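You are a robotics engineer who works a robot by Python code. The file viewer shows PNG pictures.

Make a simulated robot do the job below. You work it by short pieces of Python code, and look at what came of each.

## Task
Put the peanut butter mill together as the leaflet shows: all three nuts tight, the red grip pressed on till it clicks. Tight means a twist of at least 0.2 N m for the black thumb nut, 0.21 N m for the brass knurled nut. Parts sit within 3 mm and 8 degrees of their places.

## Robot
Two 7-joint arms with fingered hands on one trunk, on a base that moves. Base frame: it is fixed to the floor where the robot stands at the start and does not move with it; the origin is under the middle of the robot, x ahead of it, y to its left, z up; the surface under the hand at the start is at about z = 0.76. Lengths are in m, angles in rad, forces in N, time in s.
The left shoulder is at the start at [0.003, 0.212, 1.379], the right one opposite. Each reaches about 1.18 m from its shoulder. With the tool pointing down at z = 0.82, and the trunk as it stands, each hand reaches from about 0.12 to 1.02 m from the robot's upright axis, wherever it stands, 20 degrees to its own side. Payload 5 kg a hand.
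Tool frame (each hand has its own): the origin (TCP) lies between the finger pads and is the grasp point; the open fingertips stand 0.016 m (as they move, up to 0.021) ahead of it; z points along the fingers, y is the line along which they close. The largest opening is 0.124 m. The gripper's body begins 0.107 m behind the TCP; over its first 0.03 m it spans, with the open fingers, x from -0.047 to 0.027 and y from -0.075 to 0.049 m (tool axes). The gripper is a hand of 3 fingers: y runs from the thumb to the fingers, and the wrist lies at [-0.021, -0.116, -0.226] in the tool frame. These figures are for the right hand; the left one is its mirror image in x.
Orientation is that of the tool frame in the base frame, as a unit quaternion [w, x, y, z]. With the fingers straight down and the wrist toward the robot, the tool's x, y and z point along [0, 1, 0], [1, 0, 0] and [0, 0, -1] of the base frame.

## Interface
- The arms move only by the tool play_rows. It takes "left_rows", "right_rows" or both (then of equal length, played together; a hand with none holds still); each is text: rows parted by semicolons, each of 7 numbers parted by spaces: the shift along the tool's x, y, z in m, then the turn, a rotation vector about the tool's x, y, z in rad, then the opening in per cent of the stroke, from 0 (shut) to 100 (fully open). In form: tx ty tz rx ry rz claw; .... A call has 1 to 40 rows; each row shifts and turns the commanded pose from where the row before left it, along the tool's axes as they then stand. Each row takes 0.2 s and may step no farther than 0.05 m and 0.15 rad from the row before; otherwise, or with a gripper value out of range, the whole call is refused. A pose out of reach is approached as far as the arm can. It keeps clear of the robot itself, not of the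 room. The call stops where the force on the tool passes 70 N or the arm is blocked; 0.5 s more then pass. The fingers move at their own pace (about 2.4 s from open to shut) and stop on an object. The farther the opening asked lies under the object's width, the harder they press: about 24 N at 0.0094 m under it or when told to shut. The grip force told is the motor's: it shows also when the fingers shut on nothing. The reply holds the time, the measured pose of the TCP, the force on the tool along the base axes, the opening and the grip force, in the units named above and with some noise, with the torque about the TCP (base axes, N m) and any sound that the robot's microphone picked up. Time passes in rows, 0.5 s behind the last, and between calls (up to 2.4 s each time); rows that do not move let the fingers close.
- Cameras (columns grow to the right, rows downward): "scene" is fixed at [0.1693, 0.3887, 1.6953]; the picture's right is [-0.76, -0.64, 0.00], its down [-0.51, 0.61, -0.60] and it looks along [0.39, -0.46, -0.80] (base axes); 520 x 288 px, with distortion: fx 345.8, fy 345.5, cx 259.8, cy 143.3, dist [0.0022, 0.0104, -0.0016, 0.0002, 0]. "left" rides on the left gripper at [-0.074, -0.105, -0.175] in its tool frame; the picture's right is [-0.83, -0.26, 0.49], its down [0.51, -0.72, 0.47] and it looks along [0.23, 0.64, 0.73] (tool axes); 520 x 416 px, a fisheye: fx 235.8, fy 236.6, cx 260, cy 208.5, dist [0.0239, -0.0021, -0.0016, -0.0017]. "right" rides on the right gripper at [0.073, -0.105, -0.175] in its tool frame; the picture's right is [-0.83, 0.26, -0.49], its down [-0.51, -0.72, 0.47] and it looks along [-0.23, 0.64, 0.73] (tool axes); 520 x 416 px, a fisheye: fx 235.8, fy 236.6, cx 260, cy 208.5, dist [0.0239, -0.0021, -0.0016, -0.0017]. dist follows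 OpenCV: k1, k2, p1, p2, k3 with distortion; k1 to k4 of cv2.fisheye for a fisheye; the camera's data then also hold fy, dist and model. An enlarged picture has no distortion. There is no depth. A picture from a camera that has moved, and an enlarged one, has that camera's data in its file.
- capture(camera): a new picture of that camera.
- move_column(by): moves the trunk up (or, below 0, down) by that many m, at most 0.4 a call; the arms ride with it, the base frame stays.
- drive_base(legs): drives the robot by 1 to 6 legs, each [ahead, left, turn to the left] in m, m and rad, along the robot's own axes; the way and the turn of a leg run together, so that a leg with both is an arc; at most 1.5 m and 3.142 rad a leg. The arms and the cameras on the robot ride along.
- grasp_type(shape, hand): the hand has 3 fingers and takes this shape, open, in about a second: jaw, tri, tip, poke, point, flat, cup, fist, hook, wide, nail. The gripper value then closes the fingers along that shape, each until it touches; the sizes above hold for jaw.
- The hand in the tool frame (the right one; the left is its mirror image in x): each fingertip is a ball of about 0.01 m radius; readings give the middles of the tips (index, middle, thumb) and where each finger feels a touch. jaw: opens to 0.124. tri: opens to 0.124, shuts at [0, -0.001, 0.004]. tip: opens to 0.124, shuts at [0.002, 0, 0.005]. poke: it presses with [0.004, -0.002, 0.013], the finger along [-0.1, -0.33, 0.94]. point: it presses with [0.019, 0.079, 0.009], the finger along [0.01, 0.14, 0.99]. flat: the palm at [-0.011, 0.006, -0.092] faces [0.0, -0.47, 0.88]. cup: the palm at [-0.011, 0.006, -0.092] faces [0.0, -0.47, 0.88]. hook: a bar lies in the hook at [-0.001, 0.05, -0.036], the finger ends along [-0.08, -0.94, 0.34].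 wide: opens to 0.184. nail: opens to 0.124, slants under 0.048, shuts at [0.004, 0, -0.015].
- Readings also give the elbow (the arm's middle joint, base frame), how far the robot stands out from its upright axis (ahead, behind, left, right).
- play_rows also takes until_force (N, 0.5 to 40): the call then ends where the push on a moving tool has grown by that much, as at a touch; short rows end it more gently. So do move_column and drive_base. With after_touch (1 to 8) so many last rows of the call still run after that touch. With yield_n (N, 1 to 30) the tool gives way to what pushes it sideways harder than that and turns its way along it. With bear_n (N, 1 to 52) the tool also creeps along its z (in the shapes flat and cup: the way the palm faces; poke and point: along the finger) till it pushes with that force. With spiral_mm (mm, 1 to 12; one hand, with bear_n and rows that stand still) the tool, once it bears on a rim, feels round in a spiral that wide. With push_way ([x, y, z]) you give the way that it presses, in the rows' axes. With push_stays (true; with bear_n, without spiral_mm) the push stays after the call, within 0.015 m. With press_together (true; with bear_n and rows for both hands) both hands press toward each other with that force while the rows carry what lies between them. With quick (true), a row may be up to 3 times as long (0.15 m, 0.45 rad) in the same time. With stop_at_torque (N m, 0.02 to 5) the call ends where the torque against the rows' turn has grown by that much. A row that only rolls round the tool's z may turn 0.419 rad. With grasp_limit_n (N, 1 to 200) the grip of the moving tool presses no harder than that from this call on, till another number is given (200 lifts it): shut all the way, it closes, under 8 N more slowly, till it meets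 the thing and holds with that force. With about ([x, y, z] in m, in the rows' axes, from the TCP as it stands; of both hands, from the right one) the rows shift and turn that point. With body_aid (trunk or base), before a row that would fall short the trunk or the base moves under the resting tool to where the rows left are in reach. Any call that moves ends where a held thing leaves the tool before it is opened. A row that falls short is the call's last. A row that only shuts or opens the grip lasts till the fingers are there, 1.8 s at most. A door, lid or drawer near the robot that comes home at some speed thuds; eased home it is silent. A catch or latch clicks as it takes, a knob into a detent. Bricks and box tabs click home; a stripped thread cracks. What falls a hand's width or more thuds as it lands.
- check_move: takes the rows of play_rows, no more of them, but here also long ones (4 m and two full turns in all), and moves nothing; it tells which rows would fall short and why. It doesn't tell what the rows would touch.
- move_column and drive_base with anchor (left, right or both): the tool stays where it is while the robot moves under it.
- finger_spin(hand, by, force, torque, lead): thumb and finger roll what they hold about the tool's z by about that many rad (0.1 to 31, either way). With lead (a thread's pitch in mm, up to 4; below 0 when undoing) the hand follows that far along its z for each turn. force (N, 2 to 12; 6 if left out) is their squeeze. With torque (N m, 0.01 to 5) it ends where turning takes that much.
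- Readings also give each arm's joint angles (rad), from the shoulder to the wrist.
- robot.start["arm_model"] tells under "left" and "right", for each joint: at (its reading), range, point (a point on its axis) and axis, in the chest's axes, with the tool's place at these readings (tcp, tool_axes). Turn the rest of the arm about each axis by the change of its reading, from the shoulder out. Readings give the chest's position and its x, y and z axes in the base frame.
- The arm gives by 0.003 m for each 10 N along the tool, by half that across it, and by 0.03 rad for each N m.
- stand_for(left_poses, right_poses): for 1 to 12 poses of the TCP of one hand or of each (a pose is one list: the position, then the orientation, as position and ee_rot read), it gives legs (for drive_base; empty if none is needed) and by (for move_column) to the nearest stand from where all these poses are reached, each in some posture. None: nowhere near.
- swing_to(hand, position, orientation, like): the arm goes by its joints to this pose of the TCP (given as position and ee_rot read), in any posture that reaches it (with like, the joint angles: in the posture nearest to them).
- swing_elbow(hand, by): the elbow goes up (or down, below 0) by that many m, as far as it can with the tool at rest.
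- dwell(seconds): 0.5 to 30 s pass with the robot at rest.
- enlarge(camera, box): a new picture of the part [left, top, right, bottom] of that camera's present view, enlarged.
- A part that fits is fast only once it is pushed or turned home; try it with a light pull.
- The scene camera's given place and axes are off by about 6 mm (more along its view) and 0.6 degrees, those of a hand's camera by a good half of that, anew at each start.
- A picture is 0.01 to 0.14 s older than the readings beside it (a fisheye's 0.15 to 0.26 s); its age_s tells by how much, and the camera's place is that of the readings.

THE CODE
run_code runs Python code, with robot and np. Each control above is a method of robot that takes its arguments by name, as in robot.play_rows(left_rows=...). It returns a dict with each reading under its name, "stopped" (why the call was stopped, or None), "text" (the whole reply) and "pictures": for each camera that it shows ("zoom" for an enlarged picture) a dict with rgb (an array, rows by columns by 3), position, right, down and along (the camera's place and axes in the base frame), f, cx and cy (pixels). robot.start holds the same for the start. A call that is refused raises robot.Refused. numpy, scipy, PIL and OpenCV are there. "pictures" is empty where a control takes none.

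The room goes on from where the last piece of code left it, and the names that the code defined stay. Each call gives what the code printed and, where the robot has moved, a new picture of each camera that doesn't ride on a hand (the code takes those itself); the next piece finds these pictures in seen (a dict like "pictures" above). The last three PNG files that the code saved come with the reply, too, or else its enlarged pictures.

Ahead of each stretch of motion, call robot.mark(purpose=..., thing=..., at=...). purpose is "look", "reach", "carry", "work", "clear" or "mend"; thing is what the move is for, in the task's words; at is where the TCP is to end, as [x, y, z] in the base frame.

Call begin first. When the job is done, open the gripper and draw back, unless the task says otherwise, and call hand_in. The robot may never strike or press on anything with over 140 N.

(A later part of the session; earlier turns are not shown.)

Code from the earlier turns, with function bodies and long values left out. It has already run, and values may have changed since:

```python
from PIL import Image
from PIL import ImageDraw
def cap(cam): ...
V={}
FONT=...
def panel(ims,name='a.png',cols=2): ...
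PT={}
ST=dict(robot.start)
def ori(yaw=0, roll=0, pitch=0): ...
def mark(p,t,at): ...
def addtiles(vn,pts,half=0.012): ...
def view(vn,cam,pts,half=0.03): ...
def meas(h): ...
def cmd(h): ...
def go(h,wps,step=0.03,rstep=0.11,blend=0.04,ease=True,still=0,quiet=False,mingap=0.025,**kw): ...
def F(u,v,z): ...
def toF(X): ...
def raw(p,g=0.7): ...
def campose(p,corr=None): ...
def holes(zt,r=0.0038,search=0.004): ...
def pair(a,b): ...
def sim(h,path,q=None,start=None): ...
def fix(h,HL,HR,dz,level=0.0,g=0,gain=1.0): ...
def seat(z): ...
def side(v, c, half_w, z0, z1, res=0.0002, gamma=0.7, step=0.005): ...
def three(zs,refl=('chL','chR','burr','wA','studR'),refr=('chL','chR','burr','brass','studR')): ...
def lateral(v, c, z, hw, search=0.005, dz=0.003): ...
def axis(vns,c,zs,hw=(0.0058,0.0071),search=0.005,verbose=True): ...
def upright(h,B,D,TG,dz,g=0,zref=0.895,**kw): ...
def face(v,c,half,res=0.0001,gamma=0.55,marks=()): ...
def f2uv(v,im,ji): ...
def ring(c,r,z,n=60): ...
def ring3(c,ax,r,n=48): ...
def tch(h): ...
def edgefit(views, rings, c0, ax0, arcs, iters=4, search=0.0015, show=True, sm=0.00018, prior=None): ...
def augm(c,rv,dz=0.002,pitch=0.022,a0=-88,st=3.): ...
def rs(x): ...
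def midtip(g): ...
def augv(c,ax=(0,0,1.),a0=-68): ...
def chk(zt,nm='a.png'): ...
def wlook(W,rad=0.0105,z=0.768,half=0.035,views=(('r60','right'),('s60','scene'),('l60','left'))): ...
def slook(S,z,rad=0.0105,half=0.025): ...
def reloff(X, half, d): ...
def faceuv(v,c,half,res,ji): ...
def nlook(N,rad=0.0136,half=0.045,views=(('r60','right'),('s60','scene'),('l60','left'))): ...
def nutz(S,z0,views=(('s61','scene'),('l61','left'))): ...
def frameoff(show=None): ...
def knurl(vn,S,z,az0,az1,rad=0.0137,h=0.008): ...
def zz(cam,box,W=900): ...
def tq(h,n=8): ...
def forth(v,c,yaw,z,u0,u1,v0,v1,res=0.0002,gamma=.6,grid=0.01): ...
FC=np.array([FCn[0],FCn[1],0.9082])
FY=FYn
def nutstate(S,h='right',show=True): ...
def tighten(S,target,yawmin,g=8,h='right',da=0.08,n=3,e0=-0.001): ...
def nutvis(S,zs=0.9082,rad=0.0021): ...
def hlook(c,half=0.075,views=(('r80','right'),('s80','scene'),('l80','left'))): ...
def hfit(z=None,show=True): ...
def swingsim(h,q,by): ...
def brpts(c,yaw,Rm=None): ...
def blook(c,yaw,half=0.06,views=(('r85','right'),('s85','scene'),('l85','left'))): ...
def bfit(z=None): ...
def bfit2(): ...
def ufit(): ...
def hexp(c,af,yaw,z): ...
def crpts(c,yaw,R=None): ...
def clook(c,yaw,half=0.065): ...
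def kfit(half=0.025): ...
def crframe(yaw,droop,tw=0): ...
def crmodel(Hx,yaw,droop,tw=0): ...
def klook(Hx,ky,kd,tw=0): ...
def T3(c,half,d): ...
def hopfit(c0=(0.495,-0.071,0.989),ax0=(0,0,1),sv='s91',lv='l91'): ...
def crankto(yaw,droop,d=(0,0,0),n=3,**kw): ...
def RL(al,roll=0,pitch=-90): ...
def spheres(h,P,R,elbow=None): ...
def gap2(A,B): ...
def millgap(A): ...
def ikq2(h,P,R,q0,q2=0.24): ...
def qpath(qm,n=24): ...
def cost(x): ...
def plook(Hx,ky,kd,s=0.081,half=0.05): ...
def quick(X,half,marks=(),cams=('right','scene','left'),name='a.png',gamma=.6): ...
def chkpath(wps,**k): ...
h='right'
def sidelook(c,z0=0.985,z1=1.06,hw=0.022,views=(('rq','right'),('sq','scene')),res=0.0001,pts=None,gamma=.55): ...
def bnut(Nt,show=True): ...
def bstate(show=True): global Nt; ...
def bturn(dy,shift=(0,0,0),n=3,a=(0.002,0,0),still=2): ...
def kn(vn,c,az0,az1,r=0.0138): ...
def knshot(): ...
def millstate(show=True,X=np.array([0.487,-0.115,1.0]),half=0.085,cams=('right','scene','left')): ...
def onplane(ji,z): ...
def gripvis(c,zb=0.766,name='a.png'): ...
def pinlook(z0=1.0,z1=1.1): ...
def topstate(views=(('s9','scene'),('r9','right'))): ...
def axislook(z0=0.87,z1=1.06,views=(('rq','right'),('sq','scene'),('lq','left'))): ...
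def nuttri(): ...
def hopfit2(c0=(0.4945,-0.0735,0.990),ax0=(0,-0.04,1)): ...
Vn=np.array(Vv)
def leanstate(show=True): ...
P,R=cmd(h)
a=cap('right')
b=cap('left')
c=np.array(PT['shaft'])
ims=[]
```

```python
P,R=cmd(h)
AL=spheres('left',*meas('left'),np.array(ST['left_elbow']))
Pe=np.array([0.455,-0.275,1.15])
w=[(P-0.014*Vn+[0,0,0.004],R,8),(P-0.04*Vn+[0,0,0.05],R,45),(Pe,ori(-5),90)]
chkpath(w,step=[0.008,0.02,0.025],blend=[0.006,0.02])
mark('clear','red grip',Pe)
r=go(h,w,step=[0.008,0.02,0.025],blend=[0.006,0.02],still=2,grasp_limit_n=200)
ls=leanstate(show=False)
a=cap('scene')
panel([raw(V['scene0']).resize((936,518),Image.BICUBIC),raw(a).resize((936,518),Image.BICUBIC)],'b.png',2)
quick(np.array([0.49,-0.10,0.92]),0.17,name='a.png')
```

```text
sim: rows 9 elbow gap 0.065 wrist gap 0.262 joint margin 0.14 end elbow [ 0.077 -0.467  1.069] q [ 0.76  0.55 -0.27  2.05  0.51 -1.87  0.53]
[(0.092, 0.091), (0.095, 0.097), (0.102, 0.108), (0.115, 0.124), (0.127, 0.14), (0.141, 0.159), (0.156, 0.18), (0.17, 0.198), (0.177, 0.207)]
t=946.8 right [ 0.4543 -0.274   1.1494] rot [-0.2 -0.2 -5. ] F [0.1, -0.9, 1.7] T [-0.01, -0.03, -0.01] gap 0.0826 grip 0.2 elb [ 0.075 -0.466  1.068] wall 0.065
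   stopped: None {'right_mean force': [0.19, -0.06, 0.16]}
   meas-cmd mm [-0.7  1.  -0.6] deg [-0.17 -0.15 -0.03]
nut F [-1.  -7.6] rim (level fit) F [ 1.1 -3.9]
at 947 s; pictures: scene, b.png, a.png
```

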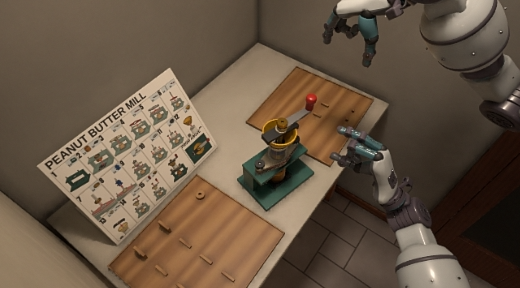

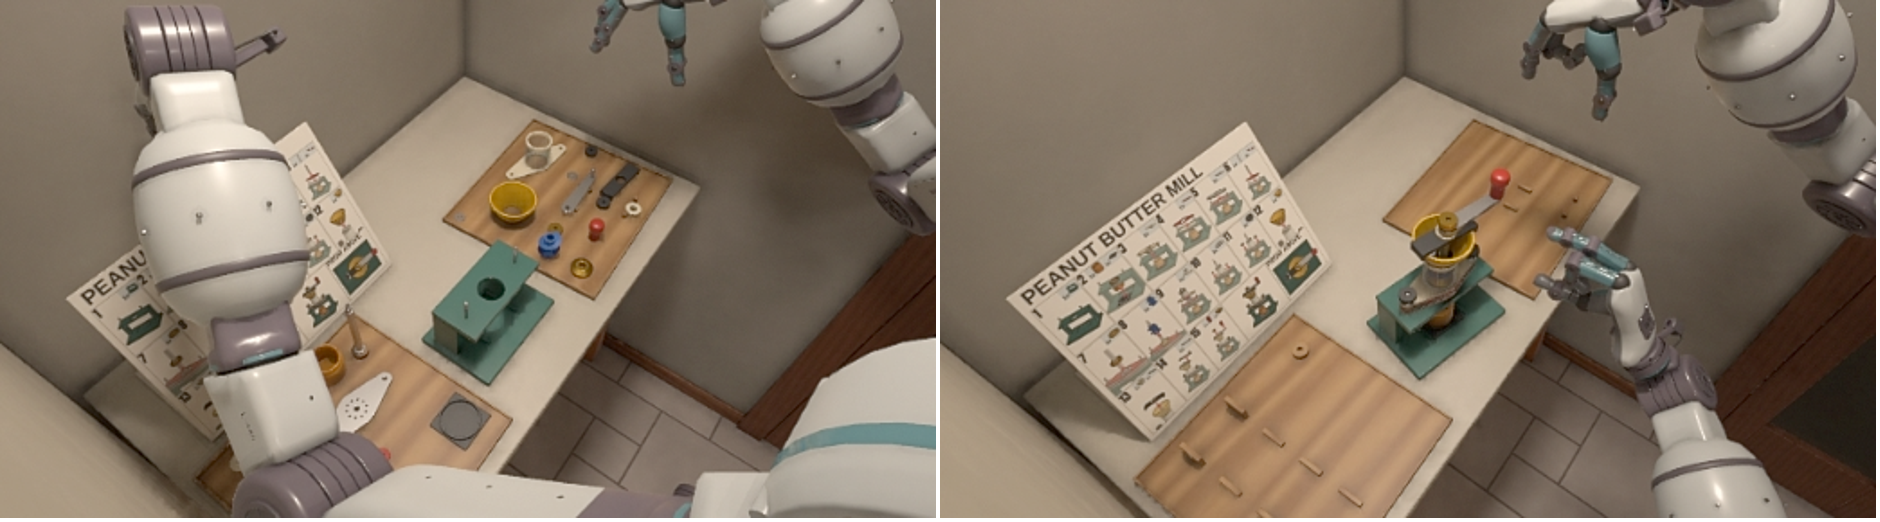

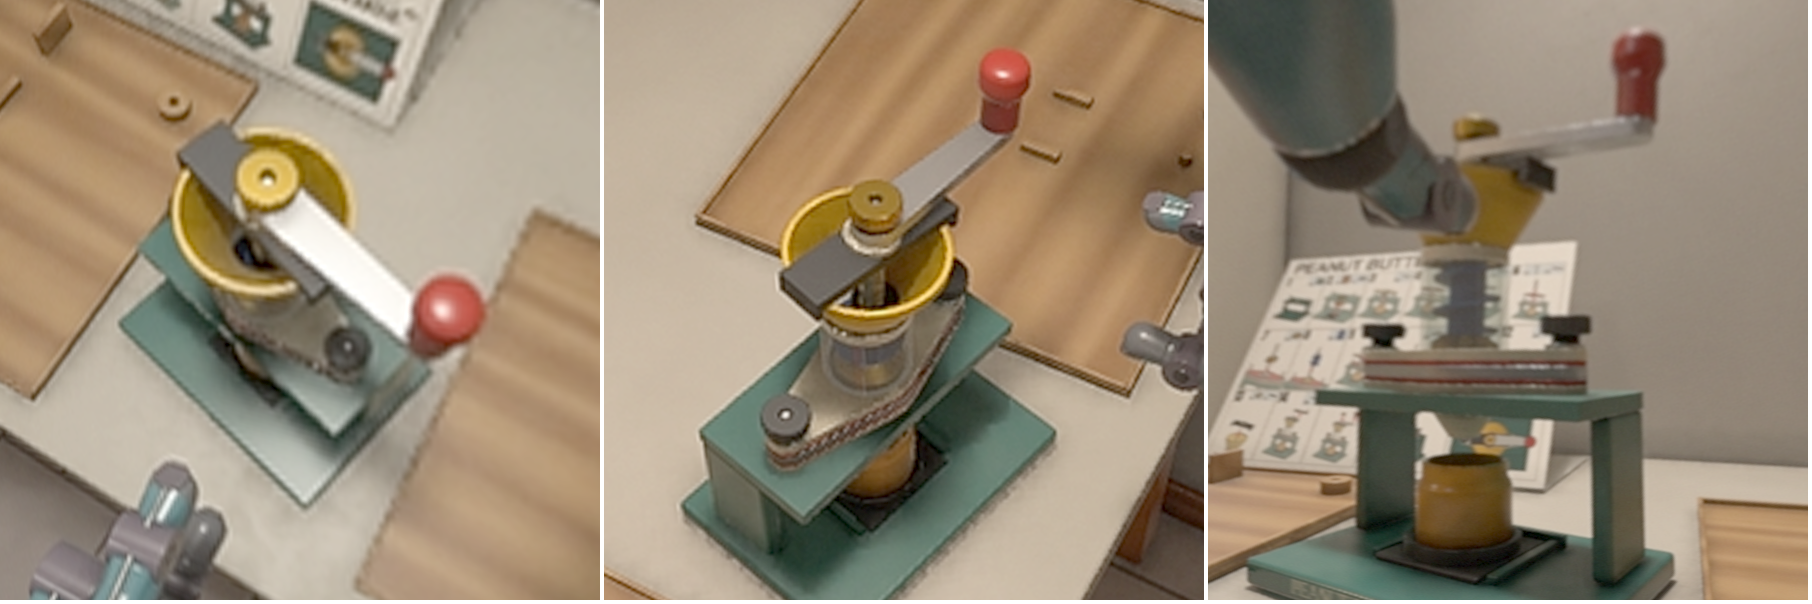

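```python
cJ=np.array([FC[0],FC[1],0.80])
view('lf','left',[cJ,cJ+[0,0,0.04],F(-0.035,0.03,0.78),F(-0.035,-0.03,0.78),[FC[0],FC[1],0.88]],0.04)
view('sf2','scene',[cJ,F(-0.035,0.03,0.78),F(-0.035,-0.03,0.78)],0.035)
view('rf','right',[cJ,F(-0.035,0.03,0.78),F(-0.035,-0.03,0.78)],0.035)
im1=side(V['lf'],FC,0.06,0.755,0.91,res=0.00018,gamma=.55)
im2=forth(V['sf2'],FC,FY,0.7805,-0.07,0.03,-0.06,0.06,res=0.0002,gamma=.45)
im3=forth(V['rf'],FC,FY,0.7805,-0.07,0.03,-0.06,0.06,res=0.0002,gamma=.45)
panel([im1,im2,im3],'a.png',3)
view('s9','scene',[[0.495,-0.074,0.99]],0.06); addtiles('s9',[[0.495,-0.071,1.0],F(0,0.04,0.995),F(0,-0.04,0.995)],0.025)
view('r9','right',[[0.495,-0.074,0.99]],0.06); addtiles('r9',[[0.495,-0.071,1.0],F(0,0.04,0.995),F(0,-0.04,0.995)],0.025)
panel([forth(V['s9'],FC,FY,0.9975,-0.055,0.055,-0.07,0.07,res=0.00016,gamma=.45),forth(V['r9'],FC,FY,0.9975,-0.055,0.055,-0.07,0.07,res=0.00016,gamma=.45)],'b.png',2)
```

```text
at 947 s; pictures: b.png
```

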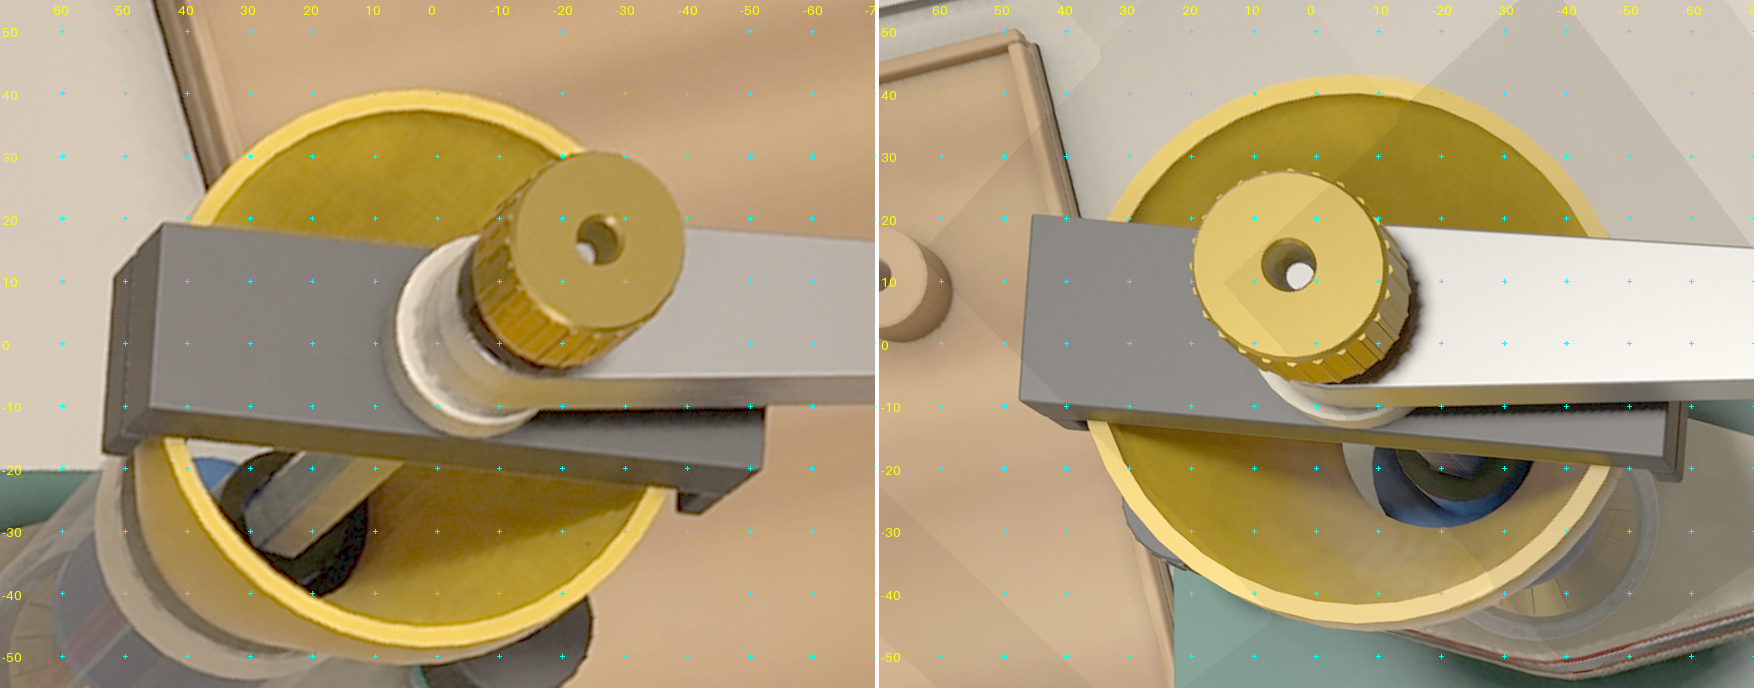

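```python
panel([im1,im2,im3],'c.png',3)
```

```text
at 947 s; pictures: none, as the robot has not moved
```

```python
W=im1.width+im2.width+im3.width+8; Hh=max(im1.height,im2.height)
o=Image.new('RGB',(W,Hh),'white'); o.paste(im1,(0,0)); o.paste(im2,(im1.width+4,0)); o.paste(im3,(im1.width+im2.width+8,0))
print(o.size); o=o.resize((1700,int(Hh*1700/W))); o.save('final1.png')
```

```text
(1874, 861)
at 947 s; pictures: final1.png
```

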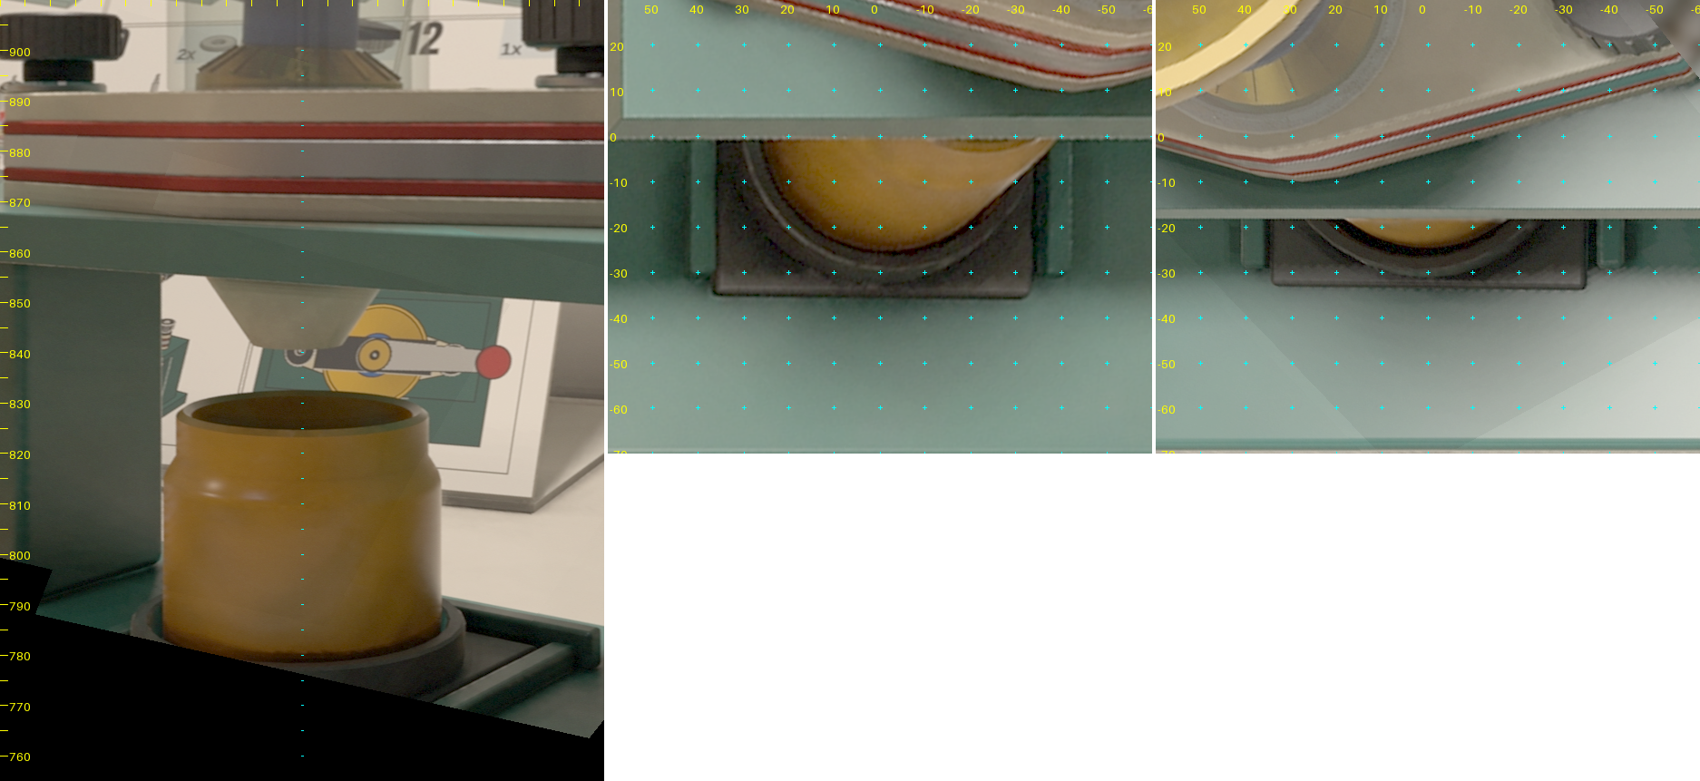

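Request:
hand_in()

```text
Handed in.
```

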